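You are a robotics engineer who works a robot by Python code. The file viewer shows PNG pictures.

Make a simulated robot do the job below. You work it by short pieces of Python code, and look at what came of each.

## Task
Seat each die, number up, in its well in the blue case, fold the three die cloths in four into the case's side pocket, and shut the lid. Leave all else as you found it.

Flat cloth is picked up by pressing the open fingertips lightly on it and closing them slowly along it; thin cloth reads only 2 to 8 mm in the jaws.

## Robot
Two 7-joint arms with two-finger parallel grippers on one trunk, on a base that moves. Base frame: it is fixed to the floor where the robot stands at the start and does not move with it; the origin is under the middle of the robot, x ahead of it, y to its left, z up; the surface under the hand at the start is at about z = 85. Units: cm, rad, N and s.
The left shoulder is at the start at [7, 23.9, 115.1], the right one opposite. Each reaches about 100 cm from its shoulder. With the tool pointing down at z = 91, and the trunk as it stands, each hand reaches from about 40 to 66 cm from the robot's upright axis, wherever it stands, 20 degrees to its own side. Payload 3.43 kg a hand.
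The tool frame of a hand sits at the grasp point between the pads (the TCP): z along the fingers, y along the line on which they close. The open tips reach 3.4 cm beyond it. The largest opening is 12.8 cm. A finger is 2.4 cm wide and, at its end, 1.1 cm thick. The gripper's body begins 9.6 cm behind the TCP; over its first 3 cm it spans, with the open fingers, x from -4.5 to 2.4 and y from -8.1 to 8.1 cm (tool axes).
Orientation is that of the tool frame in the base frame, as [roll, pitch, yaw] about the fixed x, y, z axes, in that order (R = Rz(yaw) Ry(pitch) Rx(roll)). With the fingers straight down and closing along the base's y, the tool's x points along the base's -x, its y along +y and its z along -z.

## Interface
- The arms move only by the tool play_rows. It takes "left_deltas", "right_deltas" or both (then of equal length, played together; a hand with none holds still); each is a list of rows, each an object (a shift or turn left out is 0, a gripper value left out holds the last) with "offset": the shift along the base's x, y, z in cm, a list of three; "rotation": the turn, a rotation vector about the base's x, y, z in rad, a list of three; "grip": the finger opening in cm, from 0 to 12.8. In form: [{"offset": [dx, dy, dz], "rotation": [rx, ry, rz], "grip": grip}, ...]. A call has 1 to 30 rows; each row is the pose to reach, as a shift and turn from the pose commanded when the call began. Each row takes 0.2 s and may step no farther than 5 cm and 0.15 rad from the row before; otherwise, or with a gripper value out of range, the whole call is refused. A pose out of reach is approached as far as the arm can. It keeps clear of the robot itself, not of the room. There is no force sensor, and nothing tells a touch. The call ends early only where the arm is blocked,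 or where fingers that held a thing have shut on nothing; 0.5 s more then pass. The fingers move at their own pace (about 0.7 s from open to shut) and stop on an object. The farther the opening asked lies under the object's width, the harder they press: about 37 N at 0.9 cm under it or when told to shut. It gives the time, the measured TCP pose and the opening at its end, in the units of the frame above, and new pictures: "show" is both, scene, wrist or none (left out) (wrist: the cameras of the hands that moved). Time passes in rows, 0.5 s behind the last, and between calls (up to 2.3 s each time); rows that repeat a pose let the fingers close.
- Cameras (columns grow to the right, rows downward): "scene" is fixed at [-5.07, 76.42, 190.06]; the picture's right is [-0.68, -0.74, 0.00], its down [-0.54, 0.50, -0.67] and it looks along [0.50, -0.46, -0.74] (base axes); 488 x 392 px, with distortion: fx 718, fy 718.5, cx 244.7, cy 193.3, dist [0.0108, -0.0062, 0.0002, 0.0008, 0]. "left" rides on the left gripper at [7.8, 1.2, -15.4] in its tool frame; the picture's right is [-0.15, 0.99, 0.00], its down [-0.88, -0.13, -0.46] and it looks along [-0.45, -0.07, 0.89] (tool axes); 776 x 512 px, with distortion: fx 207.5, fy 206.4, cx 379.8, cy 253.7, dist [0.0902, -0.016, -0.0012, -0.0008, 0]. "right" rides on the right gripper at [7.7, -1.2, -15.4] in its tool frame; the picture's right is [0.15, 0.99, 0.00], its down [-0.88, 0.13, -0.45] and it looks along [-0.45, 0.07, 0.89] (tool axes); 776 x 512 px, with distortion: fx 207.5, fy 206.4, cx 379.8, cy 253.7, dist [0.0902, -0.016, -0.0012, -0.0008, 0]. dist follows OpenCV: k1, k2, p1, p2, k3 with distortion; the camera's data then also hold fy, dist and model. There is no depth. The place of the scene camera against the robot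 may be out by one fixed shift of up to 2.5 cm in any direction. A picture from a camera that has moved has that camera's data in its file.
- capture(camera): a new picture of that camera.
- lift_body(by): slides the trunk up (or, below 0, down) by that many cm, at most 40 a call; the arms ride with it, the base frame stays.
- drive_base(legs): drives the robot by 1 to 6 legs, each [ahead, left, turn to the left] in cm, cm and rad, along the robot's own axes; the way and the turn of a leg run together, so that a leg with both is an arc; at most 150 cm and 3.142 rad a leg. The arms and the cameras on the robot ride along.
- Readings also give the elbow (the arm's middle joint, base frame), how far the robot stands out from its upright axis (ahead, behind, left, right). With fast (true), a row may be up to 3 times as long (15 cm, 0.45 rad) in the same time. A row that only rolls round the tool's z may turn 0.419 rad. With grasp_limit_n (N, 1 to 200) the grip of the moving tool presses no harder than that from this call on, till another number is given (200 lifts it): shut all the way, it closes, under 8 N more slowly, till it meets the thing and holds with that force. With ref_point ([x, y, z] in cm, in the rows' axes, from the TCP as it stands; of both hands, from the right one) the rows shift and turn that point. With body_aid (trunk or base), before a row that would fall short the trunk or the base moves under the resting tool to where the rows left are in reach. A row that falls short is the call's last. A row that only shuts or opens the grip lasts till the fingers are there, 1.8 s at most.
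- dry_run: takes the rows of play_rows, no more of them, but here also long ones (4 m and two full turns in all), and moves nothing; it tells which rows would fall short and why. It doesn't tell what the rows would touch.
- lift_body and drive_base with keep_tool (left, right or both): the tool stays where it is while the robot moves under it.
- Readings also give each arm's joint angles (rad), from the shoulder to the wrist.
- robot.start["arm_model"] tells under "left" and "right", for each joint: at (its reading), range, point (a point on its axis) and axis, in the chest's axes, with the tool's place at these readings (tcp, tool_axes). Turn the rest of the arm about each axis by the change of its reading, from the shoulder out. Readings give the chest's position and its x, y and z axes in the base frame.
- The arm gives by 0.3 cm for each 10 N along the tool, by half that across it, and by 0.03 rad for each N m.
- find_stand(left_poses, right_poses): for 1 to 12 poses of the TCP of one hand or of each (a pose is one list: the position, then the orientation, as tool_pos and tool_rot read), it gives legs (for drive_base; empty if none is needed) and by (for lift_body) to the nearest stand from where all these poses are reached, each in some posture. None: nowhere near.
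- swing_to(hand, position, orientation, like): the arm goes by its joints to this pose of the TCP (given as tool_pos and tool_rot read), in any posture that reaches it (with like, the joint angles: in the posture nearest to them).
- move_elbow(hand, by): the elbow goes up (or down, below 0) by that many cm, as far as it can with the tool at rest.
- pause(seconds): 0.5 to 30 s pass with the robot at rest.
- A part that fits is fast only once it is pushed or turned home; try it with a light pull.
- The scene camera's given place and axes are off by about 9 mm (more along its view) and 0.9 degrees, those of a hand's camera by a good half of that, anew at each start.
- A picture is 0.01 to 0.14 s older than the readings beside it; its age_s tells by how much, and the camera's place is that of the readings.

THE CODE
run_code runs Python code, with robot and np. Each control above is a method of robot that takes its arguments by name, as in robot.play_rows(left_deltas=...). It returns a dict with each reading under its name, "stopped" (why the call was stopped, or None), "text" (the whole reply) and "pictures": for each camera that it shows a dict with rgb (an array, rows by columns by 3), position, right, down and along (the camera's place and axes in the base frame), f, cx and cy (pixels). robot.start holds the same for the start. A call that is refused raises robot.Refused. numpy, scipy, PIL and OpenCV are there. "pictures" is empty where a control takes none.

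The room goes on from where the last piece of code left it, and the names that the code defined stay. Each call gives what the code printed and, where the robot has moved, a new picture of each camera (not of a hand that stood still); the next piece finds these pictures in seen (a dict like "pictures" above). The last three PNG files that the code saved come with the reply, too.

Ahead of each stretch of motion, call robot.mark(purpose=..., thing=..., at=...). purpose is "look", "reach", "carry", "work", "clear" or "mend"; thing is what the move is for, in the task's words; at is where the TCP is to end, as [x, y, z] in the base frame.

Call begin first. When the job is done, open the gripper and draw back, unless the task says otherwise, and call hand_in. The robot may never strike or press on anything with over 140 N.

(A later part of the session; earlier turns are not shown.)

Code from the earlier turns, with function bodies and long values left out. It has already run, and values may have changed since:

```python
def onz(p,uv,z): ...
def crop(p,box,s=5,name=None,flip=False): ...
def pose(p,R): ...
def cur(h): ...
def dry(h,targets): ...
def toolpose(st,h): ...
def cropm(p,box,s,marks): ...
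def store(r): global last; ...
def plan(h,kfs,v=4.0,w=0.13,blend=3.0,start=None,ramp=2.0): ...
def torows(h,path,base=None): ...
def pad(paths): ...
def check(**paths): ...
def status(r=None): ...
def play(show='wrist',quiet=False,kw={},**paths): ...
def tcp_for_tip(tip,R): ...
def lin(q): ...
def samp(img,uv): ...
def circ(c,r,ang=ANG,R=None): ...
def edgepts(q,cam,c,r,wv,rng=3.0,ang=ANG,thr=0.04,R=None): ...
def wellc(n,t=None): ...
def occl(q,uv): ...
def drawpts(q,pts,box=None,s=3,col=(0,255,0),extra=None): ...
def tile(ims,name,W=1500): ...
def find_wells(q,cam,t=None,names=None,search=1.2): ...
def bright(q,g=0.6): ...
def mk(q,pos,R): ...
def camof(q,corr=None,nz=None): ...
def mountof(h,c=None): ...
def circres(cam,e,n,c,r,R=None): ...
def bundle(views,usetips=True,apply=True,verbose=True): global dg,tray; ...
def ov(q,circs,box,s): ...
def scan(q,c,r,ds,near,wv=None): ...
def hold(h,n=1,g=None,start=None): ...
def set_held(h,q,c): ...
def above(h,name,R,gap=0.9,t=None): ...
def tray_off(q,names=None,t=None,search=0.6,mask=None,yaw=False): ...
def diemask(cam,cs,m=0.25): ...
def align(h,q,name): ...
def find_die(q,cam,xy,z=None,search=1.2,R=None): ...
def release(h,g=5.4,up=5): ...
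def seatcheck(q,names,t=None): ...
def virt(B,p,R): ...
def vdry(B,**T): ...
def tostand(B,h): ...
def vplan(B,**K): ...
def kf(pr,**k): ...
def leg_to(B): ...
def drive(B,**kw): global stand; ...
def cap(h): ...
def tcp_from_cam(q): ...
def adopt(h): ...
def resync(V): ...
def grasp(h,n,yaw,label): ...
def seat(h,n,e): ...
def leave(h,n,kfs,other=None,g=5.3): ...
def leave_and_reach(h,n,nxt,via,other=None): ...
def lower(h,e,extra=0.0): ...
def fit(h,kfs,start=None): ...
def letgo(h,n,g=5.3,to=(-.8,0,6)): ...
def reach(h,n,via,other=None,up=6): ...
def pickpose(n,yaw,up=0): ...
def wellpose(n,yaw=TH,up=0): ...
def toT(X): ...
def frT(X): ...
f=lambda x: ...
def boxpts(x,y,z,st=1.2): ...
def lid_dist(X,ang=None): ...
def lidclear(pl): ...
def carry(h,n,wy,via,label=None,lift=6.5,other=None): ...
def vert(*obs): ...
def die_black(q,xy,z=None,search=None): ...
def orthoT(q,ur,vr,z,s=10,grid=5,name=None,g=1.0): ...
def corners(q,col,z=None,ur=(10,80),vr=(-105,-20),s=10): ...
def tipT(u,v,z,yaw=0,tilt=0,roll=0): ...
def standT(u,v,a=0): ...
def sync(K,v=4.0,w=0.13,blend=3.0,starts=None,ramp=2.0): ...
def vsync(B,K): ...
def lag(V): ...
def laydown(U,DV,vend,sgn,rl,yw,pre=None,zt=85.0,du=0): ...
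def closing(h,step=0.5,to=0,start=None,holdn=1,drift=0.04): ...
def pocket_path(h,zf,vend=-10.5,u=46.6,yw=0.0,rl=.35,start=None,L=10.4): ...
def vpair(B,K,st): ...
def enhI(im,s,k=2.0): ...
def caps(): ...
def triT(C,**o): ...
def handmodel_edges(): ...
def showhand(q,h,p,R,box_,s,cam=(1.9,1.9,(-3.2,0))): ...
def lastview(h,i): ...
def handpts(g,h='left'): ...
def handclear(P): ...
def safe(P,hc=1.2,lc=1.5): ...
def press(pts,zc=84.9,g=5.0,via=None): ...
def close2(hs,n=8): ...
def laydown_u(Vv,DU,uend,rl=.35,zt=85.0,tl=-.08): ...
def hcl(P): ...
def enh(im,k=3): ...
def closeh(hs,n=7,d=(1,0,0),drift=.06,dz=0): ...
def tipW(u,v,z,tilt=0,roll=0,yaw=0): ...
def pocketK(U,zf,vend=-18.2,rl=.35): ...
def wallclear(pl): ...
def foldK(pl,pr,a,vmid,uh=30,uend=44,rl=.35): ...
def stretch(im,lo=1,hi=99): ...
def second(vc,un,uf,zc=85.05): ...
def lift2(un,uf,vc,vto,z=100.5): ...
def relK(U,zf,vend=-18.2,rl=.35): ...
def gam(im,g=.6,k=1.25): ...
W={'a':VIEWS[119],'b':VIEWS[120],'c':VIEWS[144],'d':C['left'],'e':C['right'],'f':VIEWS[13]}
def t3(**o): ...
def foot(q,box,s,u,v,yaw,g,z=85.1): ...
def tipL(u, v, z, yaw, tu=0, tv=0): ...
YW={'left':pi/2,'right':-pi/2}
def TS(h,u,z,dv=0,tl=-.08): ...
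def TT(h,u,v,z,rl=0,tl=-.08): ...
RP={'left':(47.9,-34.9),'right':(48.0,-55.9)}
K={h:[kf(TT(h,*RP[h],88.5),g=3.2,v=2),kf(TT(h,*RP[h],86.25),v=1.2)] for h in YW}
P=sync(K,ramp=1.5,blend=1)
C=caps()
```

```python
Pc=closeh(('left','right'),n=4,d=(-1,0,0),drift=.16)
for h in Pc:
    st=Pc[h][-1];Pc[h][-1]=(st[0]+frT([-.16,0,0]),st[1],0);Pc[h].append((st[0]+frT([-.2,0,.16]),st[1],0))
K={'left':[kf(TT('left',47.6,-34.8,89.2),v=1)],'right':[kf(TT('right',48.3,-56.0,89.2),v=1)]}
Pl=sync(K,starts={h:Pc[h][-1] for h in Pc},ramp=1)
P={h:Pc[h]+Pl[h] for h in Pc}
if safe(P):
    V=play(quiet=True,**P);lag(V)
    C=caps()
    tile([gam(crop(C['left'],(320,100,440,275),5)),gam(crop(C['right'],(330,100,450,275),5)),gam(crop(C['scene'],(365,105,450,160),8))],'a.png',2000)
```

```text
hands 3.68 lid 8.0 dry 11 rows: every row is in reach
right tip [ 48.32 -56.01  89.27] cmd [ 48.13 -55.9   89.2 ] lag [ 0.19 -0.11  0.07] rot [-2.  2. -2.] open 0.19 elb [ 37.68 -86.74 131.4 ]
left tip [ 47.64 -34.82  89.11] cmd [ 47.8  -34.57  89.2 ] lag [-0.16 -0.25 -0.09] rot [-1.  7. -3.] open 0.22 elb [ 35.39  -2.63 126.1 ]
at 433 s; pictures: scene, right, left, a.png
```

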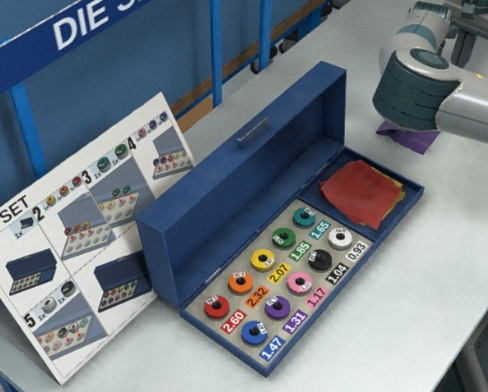

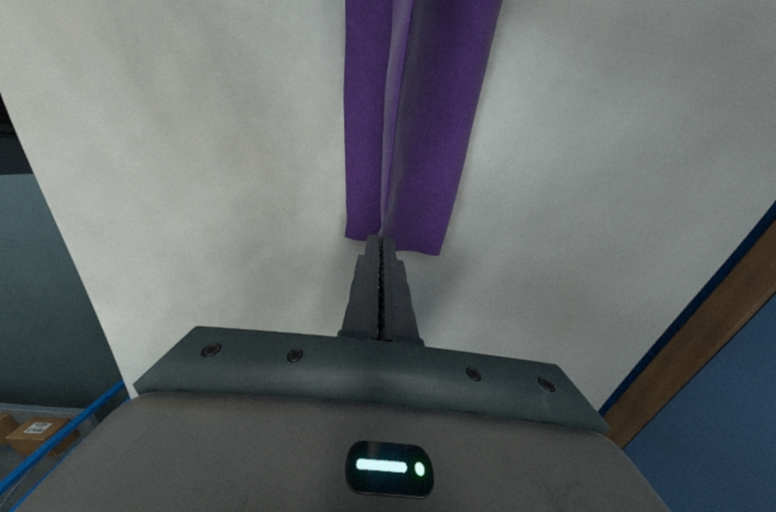

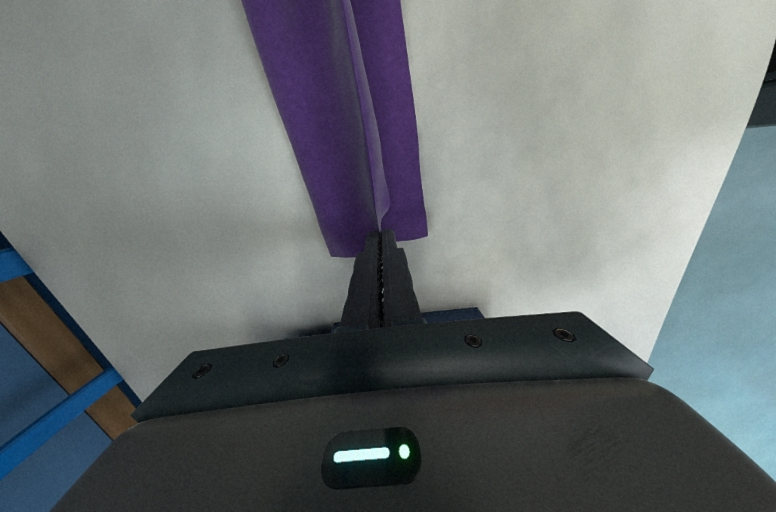

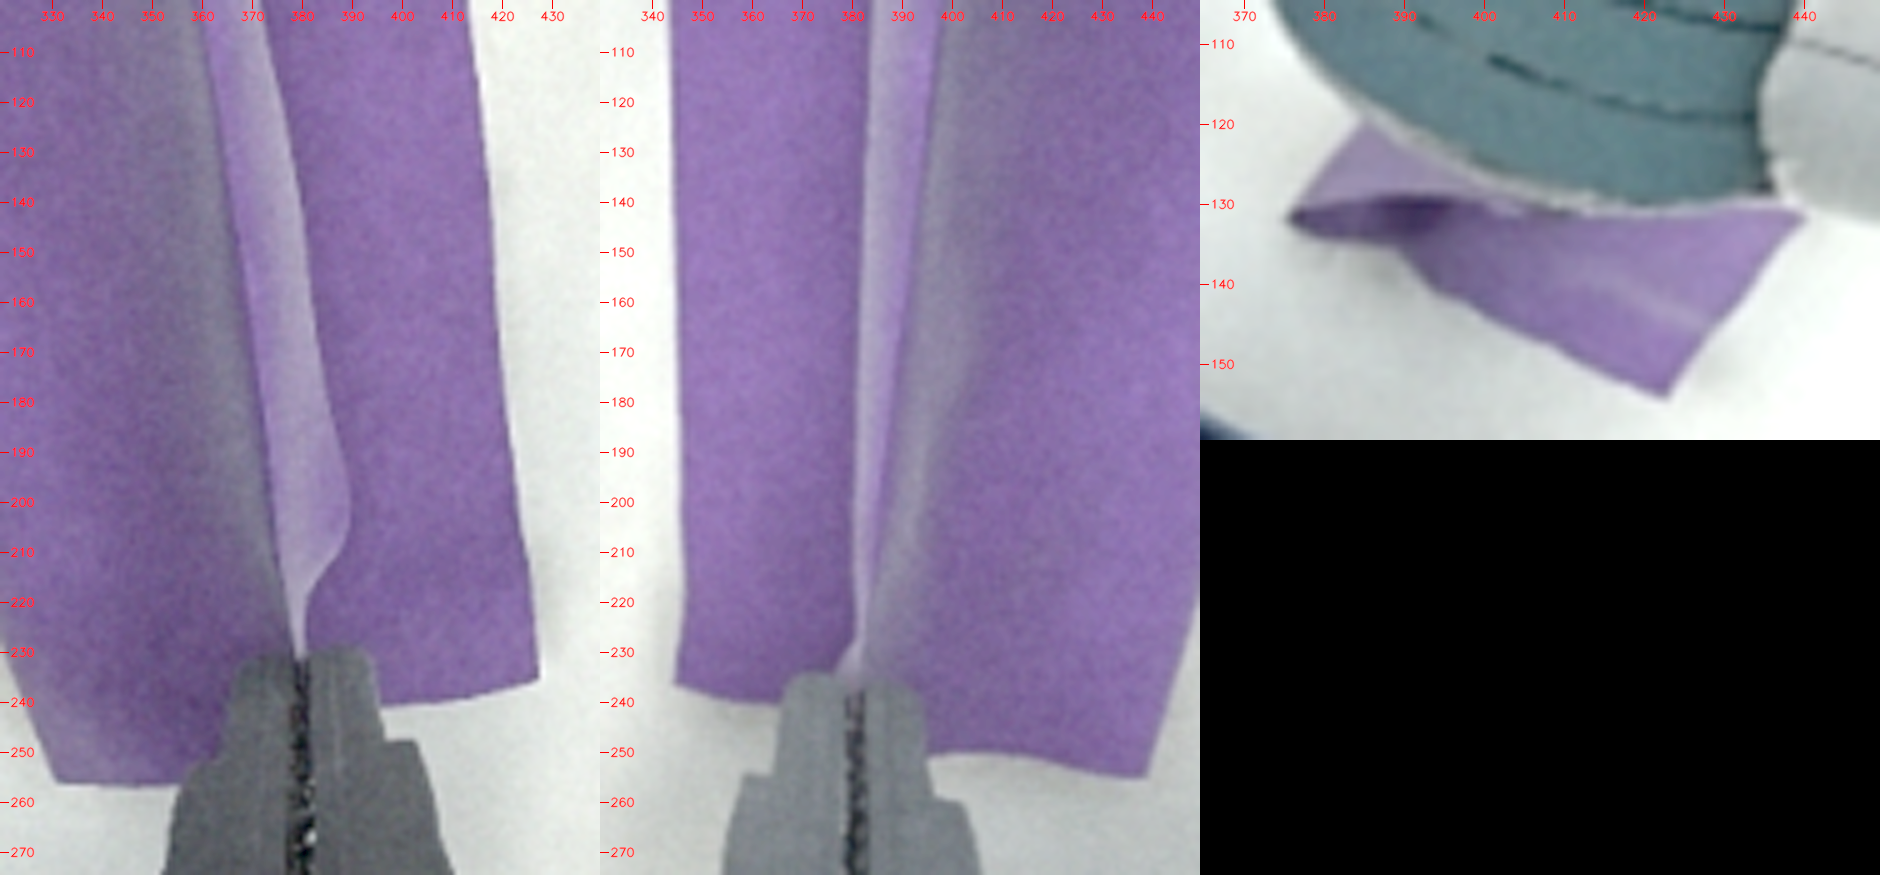

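```python
for h,uvs in (('left',[(427.5,235.5),(331,256)]),('right',[(344.5,236.5),(439,255)])):
    print(h,[toT(np.ravel(onz(camof(C[h]),np.array(uv,float),z))) for uv,z in zip(uvs,(85.15,85.9))])
U1={'left':46.0,'right':47.6};V1={'left':-34.8,'right':-56.0}
K={h:[kf(TT(h,U1[h],V1[h],88.0,.55),v=1,b=.5),kf(TT(h,U1[h]+.8,V1[h],86.1,.55),v=.6)] for h in YW}
P=sync(K,ramp=1)
K2={h:[kf(TT(h,U1[h]-.4,V1[h],86.8,.55),g=2.6,v=.5)] for h in YW}
P2=sync(K2,ramp=.5,starts={h:P[h][-1] for h in P})
PP={h:P[h]+P2[h] for h in P}
if safe(PP):
    V=play(quiet=True,**PP);lag(V)
    C=caps()
    tile([gam(orthoT(C[h],(38,60),(-62,-30),85.25,24,2)) for h in('left','right')]+[gam(crop(C['scene'],(365,105,450,165),8))],'a.png',1600)
```

```text
left [array([ 42.51, -33.47,  85.15]), array([ 53.72, -32.81,  85.9 ])]
right [array([ 44.42, -56.97,  85.15]), array([ 55.59, -57.4 ,  85.9 ])]
hands 3.32 lid 5.5 dry 13 rows: every row is in reach
right tip [ 47.18 -56.04  86.85] cmd [ 47.03 -55.9   86.8 ] lag [ 0.15 -0.14  0.05] rot [-5.  3. -2.] open 2.57 elb [ 41.53 -83.16 121.8 ]
left tip [ 45.65 -34.81  86.85] cmd [ 45.8  -34.57  86.8 ] lag [-0.15 -0.24  0.05] rot [-0.  5. -3.] open 2.62 elb [ 39.39  -7.77 120.3 ]
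at 440 s; pictures: scene, right, left, a.png
```

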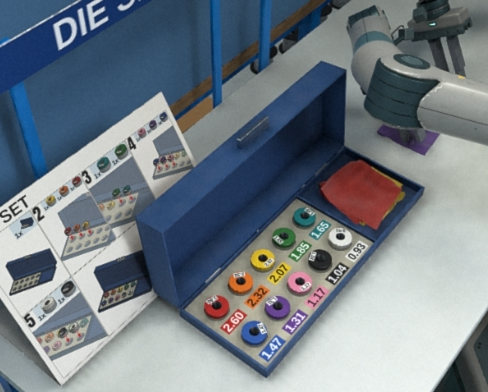

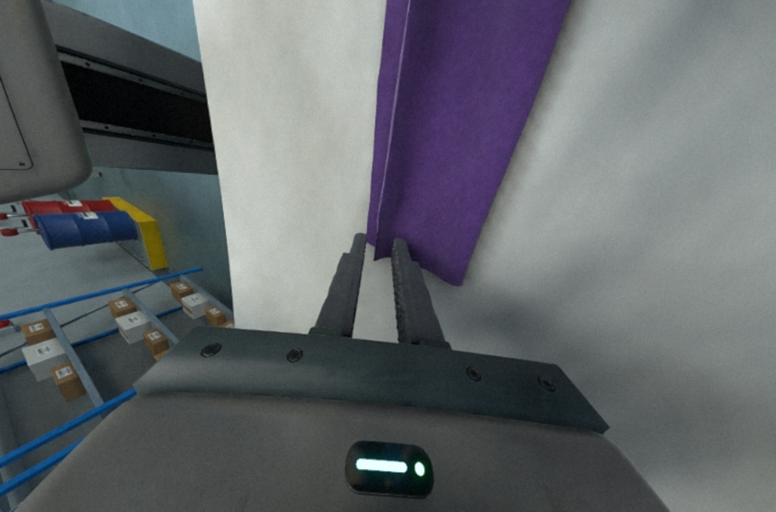

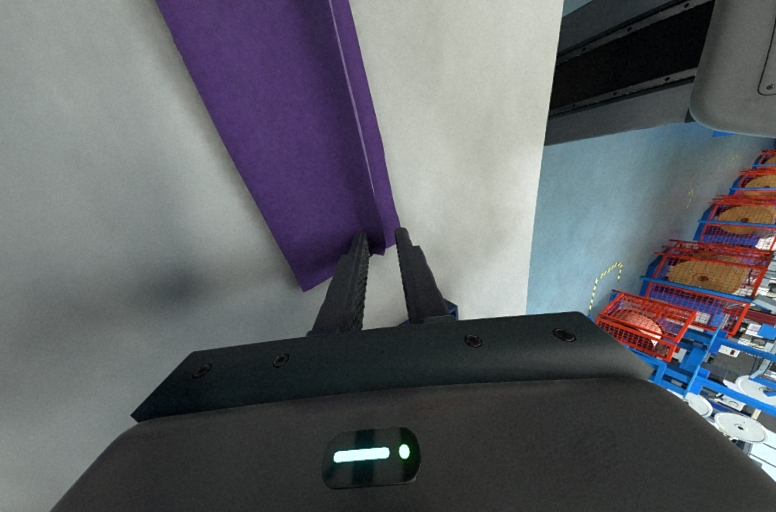

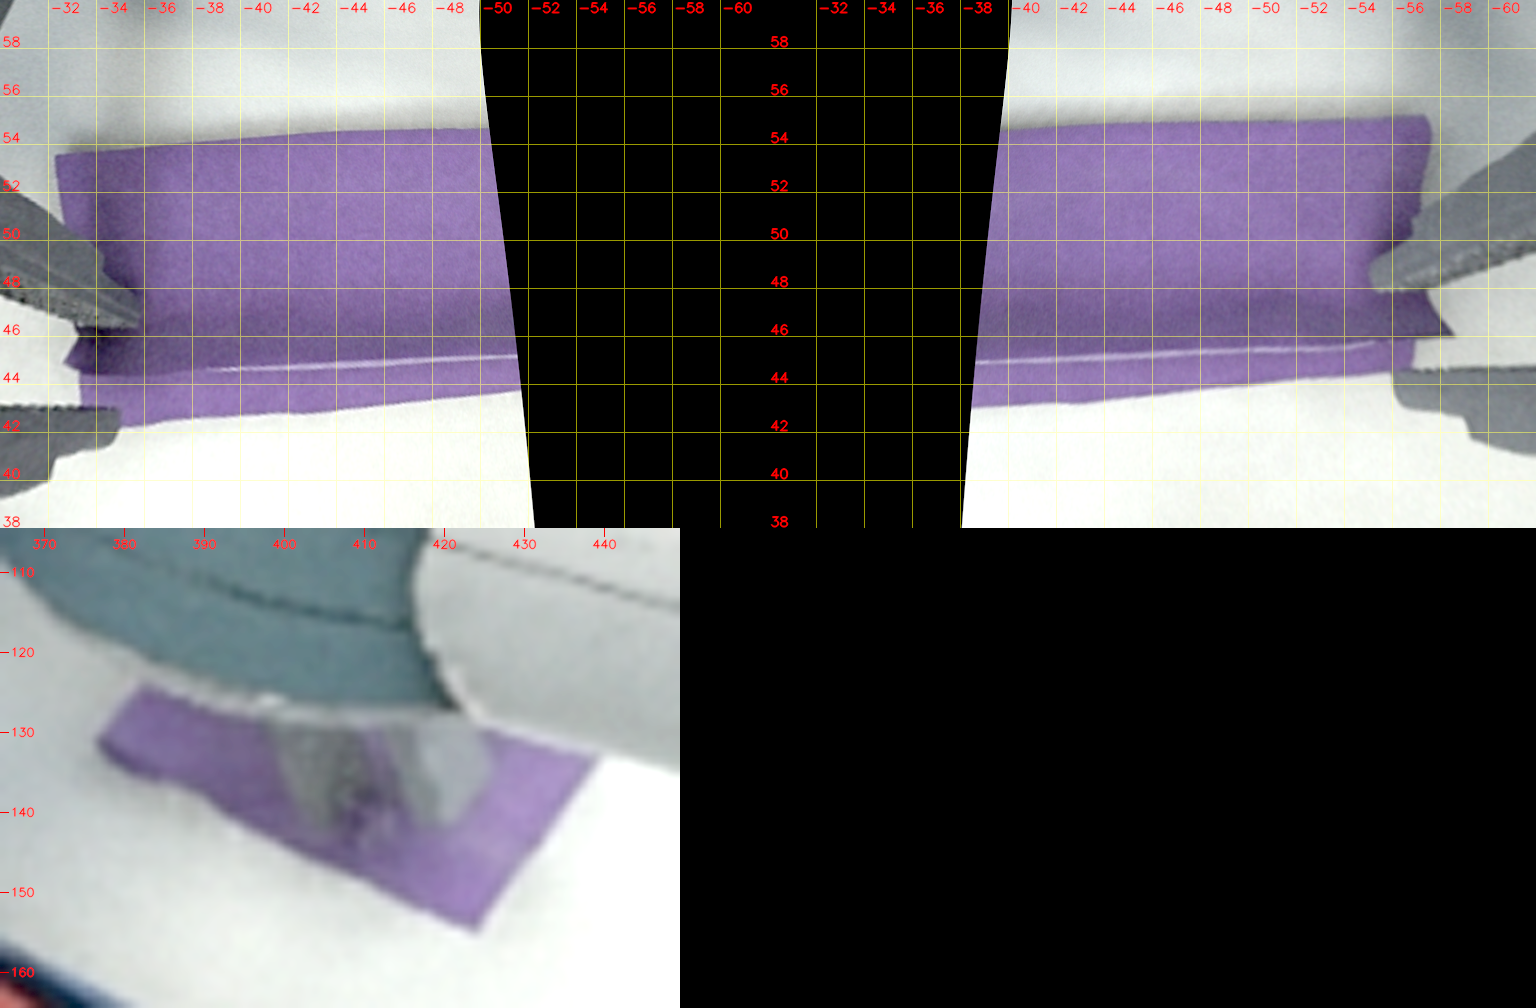

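```python
U2={'left':45.6,'right':47.0}
K={h:[kf(TT(h,U2[h],V1[h],88.2,.3),g=3.2,v=1),kf(TT(h,U2[h],V1[h],88.2,-.35),g=3.6,v=1)] for h in YW}
P=sync(K,ramp=1)
robot.mark(purpose='mend',thing='purple die cloth',at=list(P['left'][-1][0]))
if safe(P):
    V=play(quiet=True,**P);lag(V)
    C=caps()
    tile([gam(crop(C['left'],(330,100,450,275),5)),gam(crop(C['right'],(320,100,440,275),5)),gam(crop(C['scene'],(365,105,450,165),8))],'a.png',2000)
    tile([gam(orthoT(C[h],(38,60),(-62,-30),85.25,24,2)) for h in('left','right')],'b.png',1600)
```

```text
hands 3.41 lid 6.0 dry 8 rows: every row is in reach
right tip [ 46.98 -55.98  88.29] cmd [ 46.83 -55.9   88.2 ] lag [ 0.15 -0.08  0.09] rot [-3.  2.  1.] open 3.67 elb [ 37.23 -85.67 133.2 ]
left tip [ 45.65 -34.8   88.09] cmd [ 45.8  -34.57  88.2 ] lag [-0.15 -0.23 -0.11] rot [-3. -0. -1.] open 3.62 elb [ 34.4   -1.78 127.4 ]
at 442 s; pictures: scene, right, left, a.png, b.png
```

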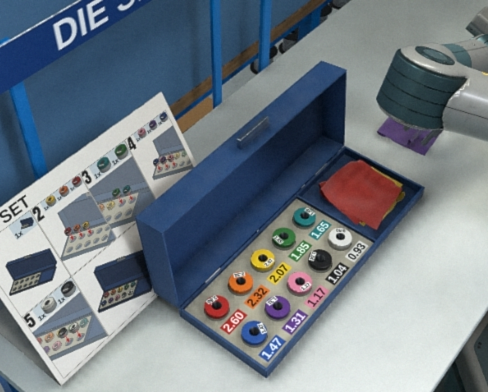

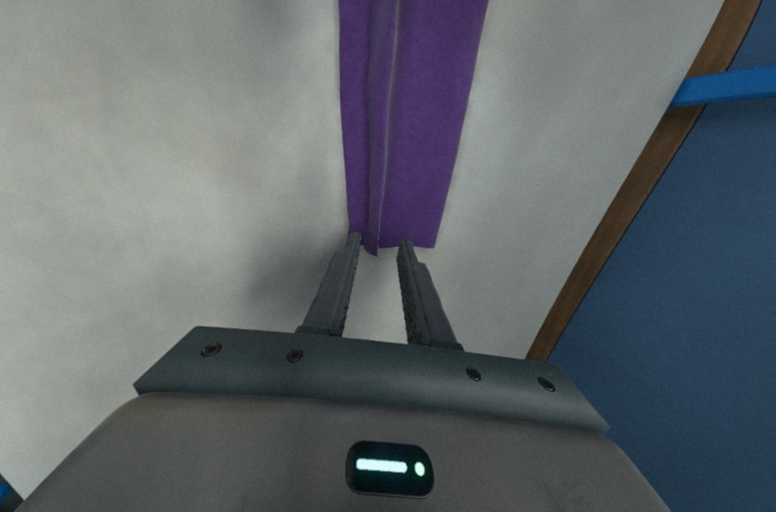

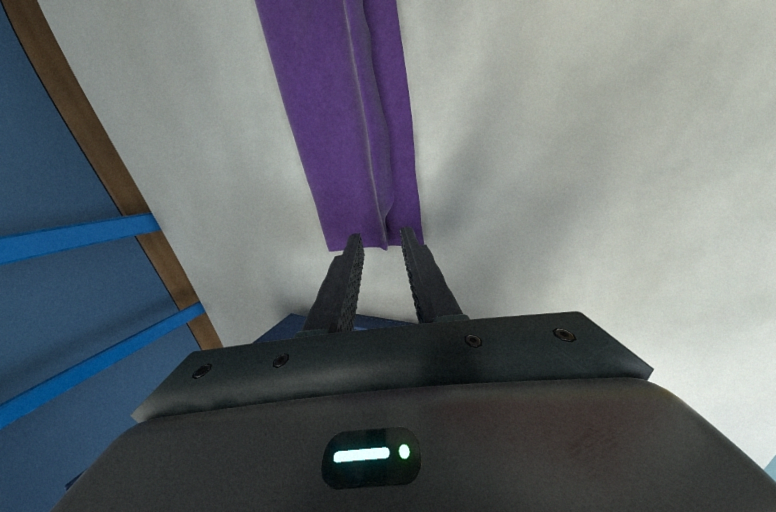

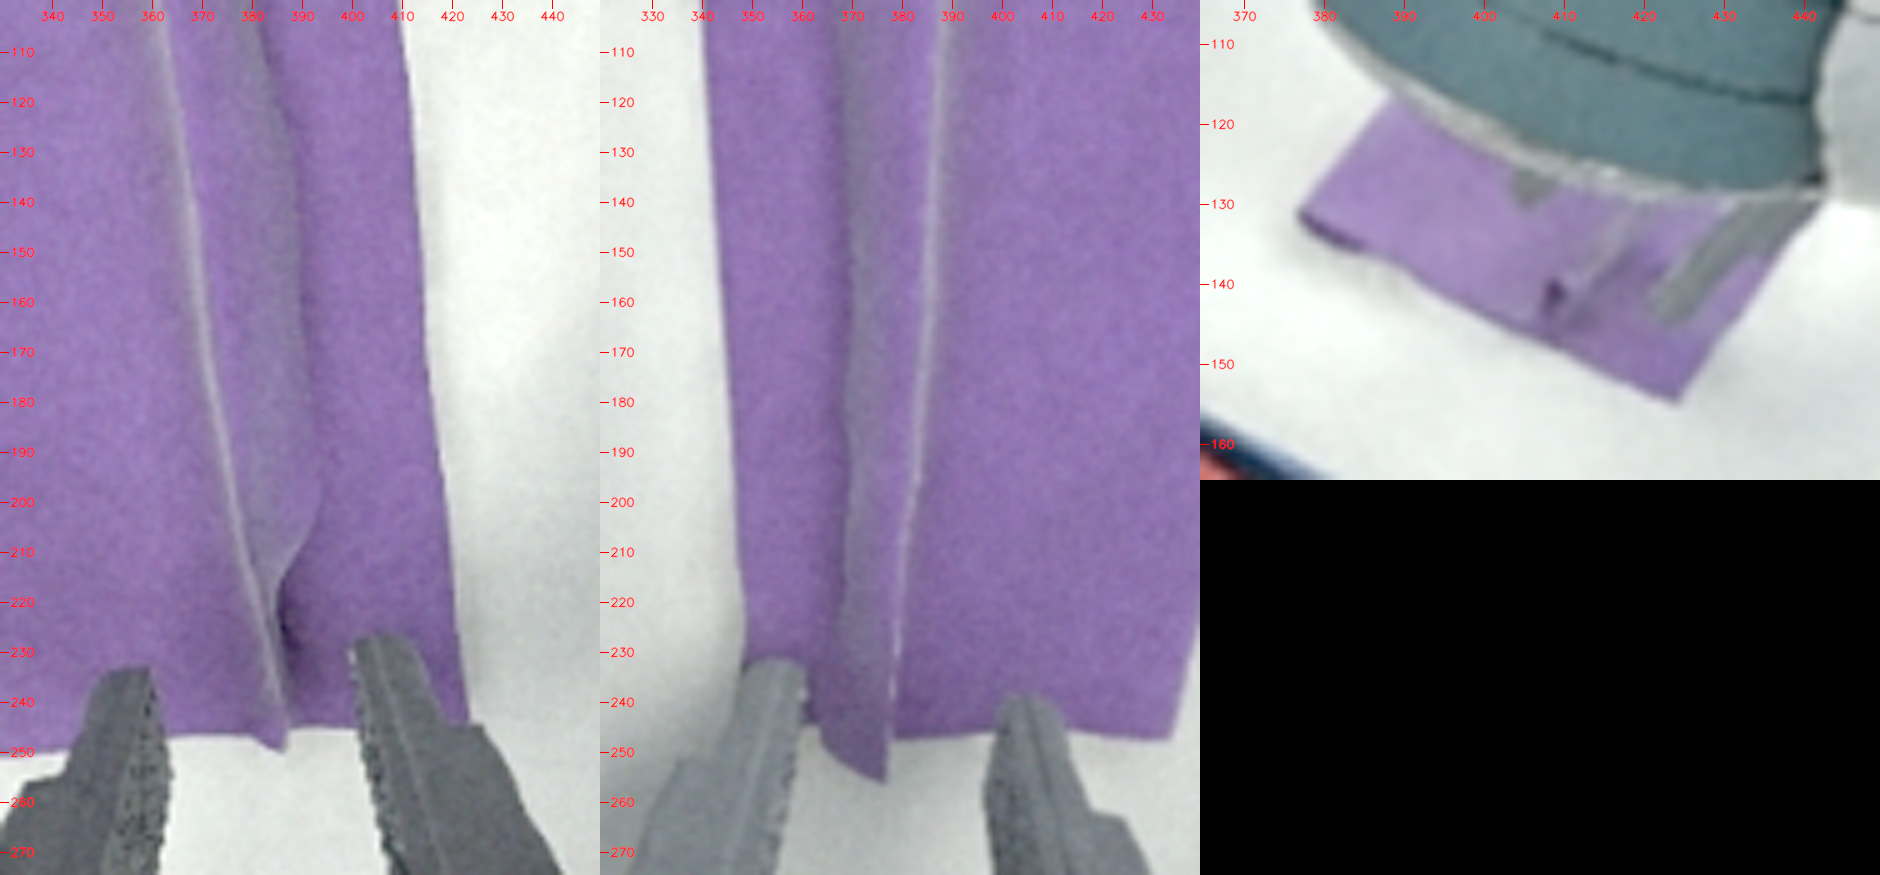

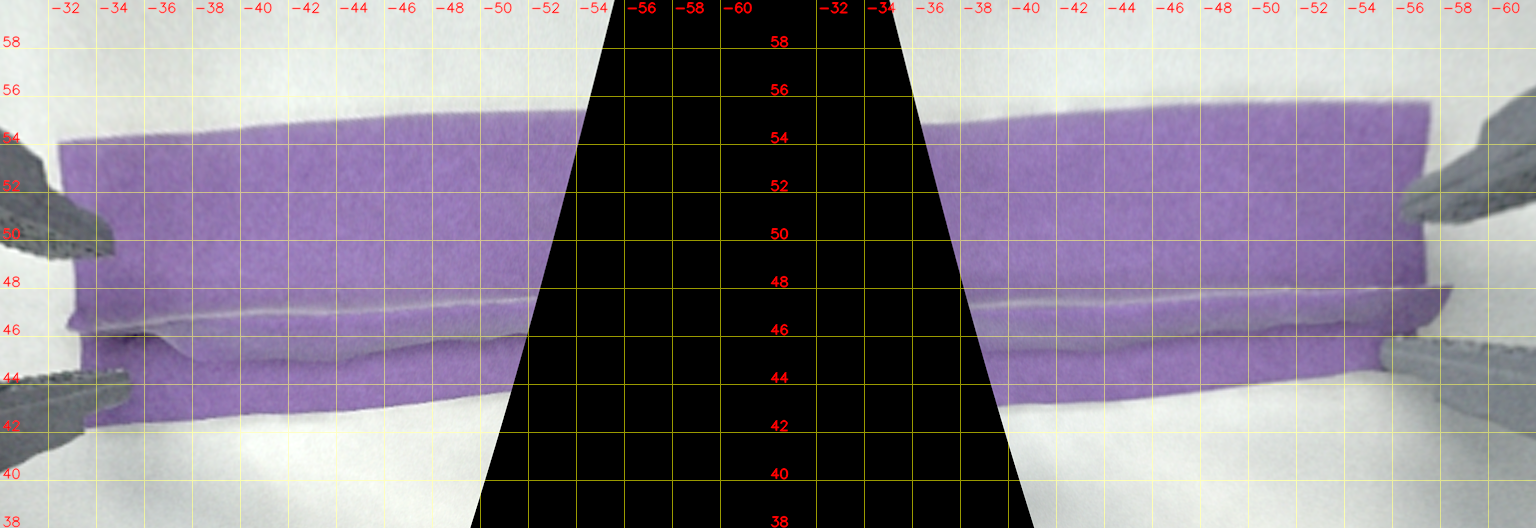

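```python
g0=4.5;uc=45.0+.75+g0/2
K={'left':[kf(TT('left',uc-.6,-38.5,88.6,-.1,-.02),g=g0,v=1.5),kf(TT('left',uc,-39.7,87.3,0,0),v=1,b=.5),kf(TT('left',uc,-39.7,85.8,0,0),v=.7,b=0),kf(TT('left',uc,-39.7,85.08,0,0),v=.35)],
   'right':[kf(TT('right',48.5,-60.5,88.6,-.1,-.1),g=g0,v=1.5),kf(TT('right',49.3,-61,88.4,0,-.1),v=1,b=.5),kf(TT('right',49.3,-61,88.4,0,-.1),b=0),kf(TT('right',49.3,-61,88.4,0,-.1))]}
P=sync(K,ramp=1)
if safe(P):
    V=play(quiet=True,**P);lag(V)
    C=caps()
    tile([gam(crop(C['left'],(320,120,450,310),5)),gam(crop(C['right'],(320,0,450,230),4)),gam(crop(C['scene'],(365,105,450,165),8))],'a.png',2000)
```

```text
hands 2.88 lid 11.7 dry 11 rows: every row is in reach
right tip [ 49.32 -61.04  88.41] cmd [ 49.13 -60.9   88.4 ] lag [ 0.19 -0.14  0.01] rot [-4. -3.  0.] open 4.56 elb [ 36.18 -91.48 130.  ]
left tip [ 48.01 -39.71  85.18] cmd [ 48.2  -39.47  85.08] lag [-0.19 -0.24  0.1 ] rot [1. 0. 3.] open 4.54 elb [ 39.1   -9.74 125.8 ]
at 445 s; pictures: scene, right, left, a.png
```

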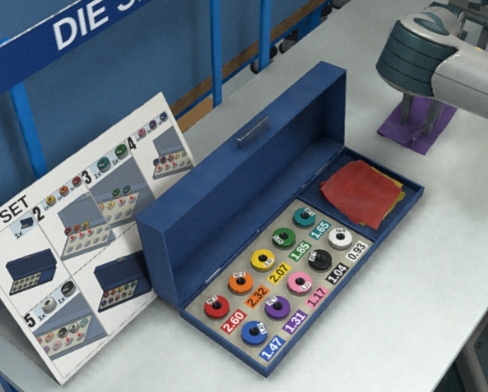

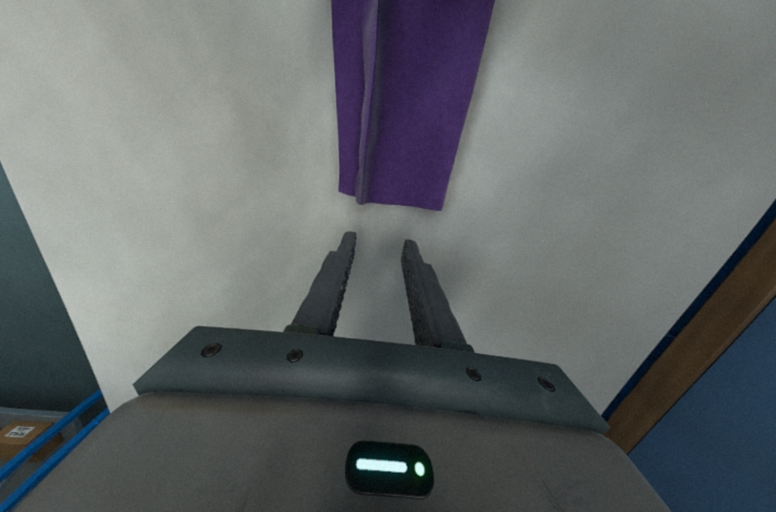

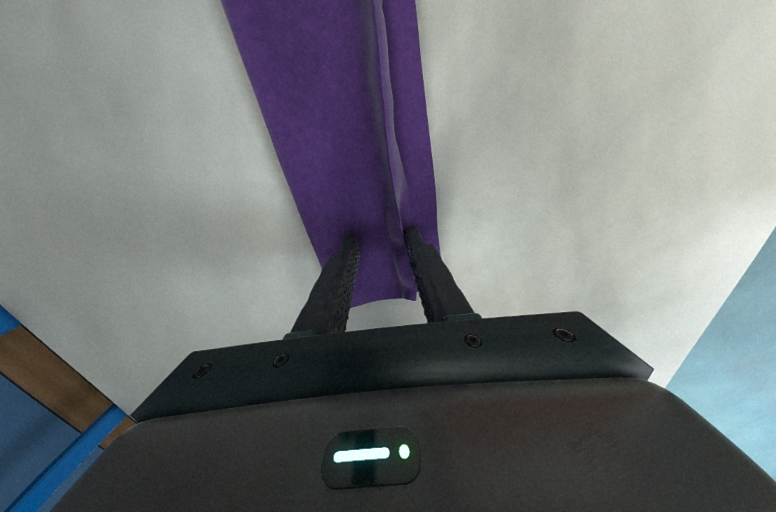

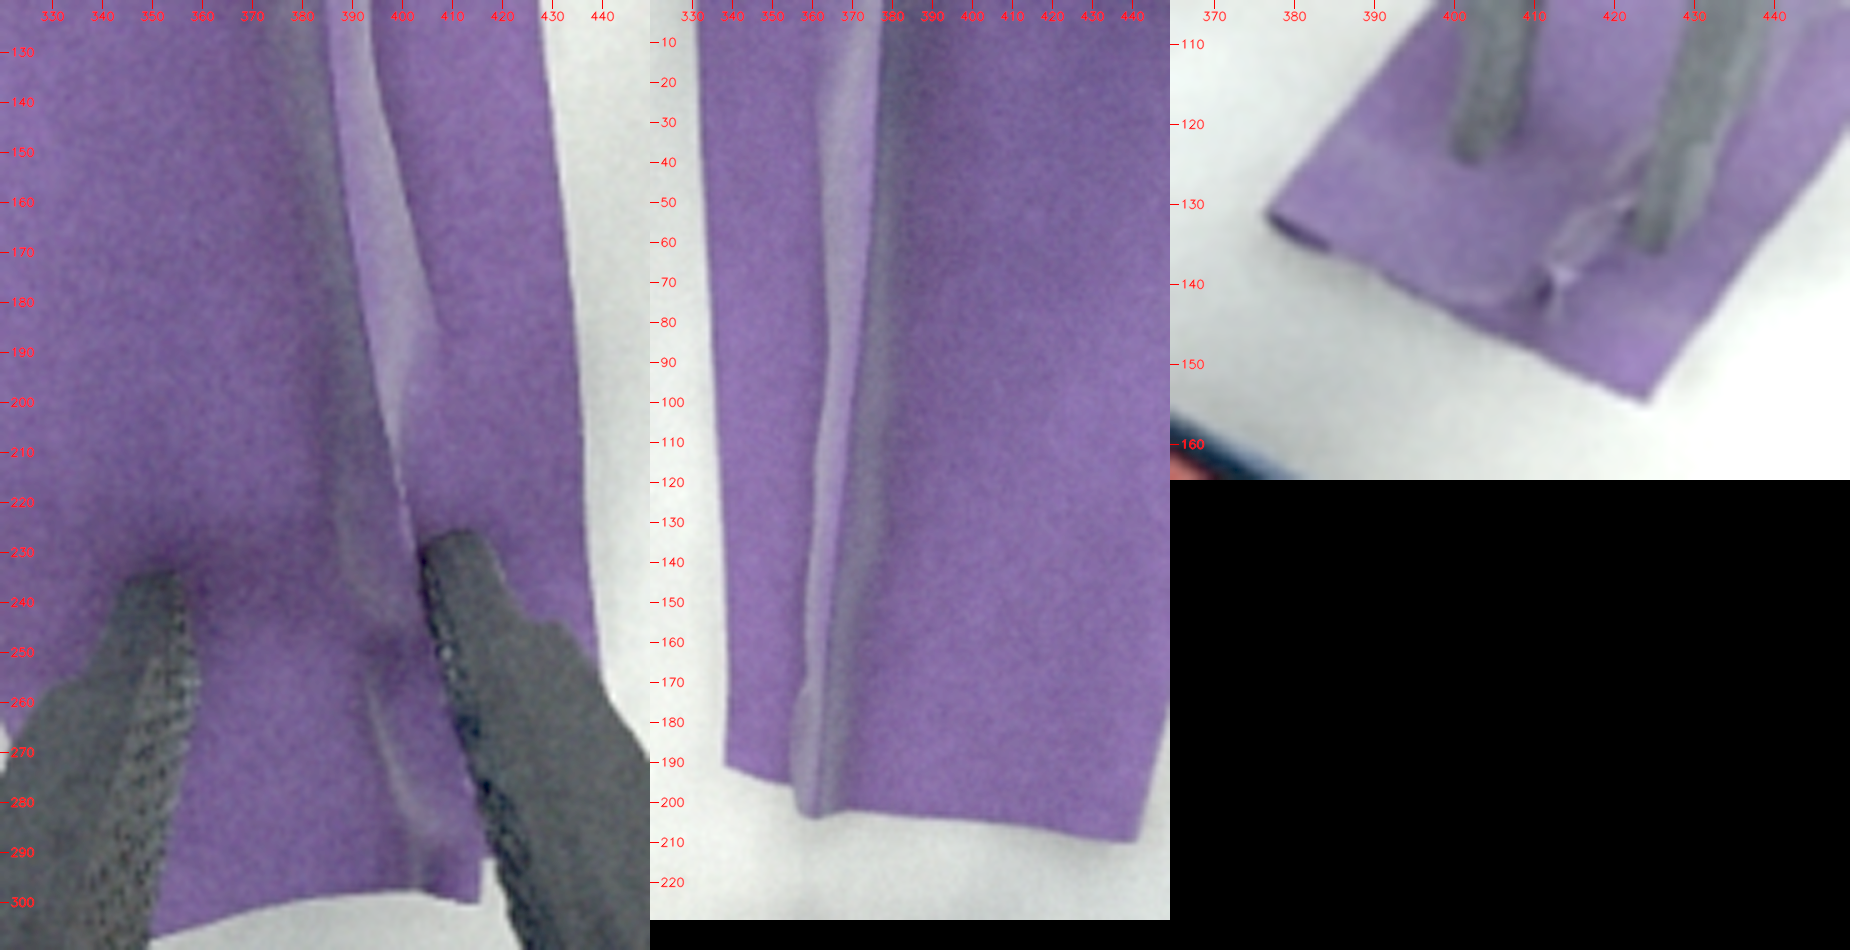

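```python
P={'left':plan('left',[kf(TT('left',uc-.15,-39.7,85.0,0,0),g=g0+.3,v=.2),kf(TT('left',uc-1.4,-39.7,85.0,0,0),g=g0+2.8,v=.25)],ramp=0,blend=0)}
if safe(P):
    V=play(quiet=True,**P);lag(V)
    C=caps()
    tile([gam(crop(C['left'],(300,120,450,310),5)),gam(crop(C['right'],(320,0,450,230),4)),gam(crop(C['scene'],(365,105,450,165),8))],'a.png',2000)
```

```text
hands 2.88 lid 14.0 dry 6 rows: every row is in reach
left tip [ 46.66 -39.78  85.17] cmd [ 46.8  -39.47  85.  ] lag [-0.14 -0.31  0.17] rot [-0.  3.  3.] open 7.32 elb [ 39.03  -9.53 126.  ]
at 447 s; pictures: scene, left, a.png
```

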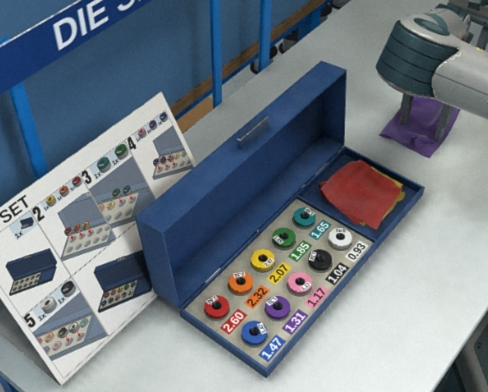

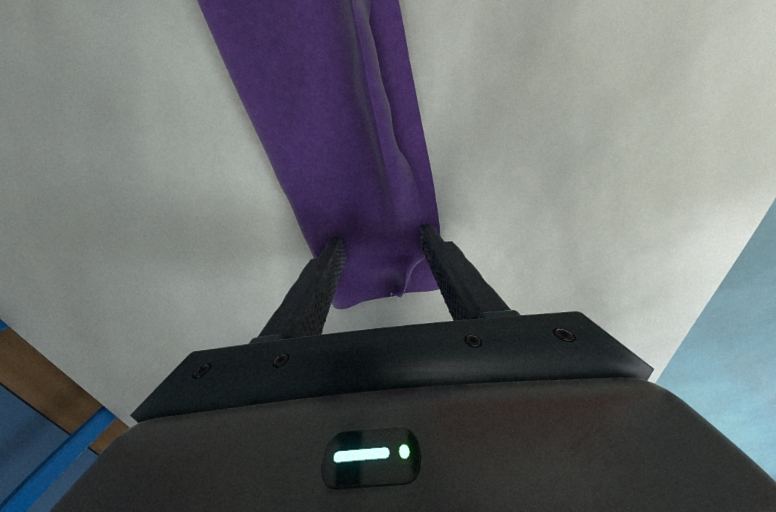

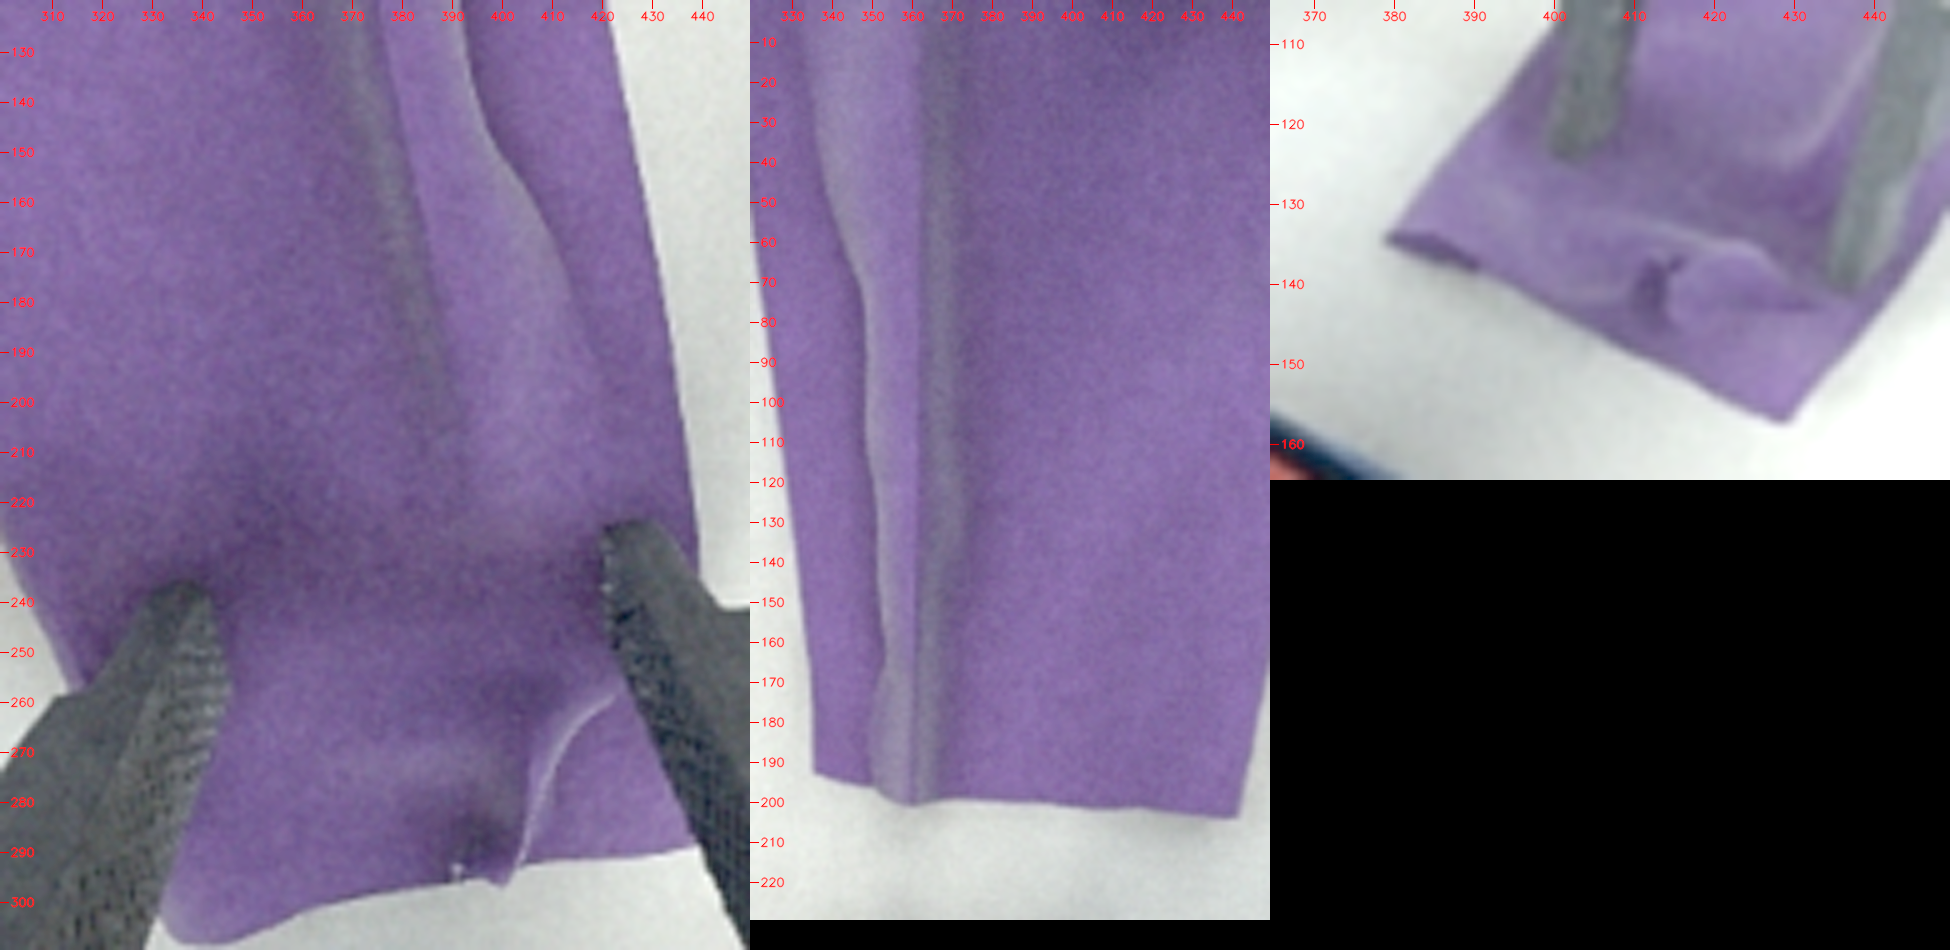

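```python
K={'left':[kf(TT('left',46.6,-39.7,86.5,0,0),v=.8,b=.5),kf(TT('left',46.8,-37.5,88.3,-.05,-.03),g=6,v=1.5),kf(TT('left',47,-34.8,88.3,-.1,-.05),g=4.5,v=1.5)],
   'right':[kf(TT('right',49.3,-60.8,88.4,0,-.1),b=.5),kf(TT('right',49.1,-59.3,88.4,-.05,-.08),v=1.5),kf(TT('right',48.6,-56,88.3,-.1,-.05),v=1.5)]}
P=sync(K,ramp=1)
if safe(P):
    V=play(quiet=True,**P);lag(V)
    C=caps()
    tile([gam(crop(C['left'],(320,100,450,275),5)),gam(crop(C['right'],(320,100,450,275),5)),gam(crop(C['scene'],(365,105,450,165),8))],'a.png',2000)
    tile([gam(orthoT(C[h],(38,60),(-62,-30),85.25,24,2)) for h in('left','right')],'b.png',1600)
```

```text
hands 2.75 lid 9.2 dry 7 rows: every row is in reach
right tip [ 48.68 -55.93  88.38] cmd [ 48.43 -55.9   88.3 ] lag [ 0.25 -0.03  0.08] rot [-5. -0. -1.] open 4.56 elb [ 37.75 -85.54 132.3 ]
left tip [ 47.01 -34.79  88.24] cmd [ 47.2  -34.57  88.3 ] lag [-0.19 -0.22 -0.06] rot [3. 1. 0.] open 4.54 elb [ 35.29  -3.33 127.8 ]
at 449 s; pictures: scene, right, left, a.png, b.png
```

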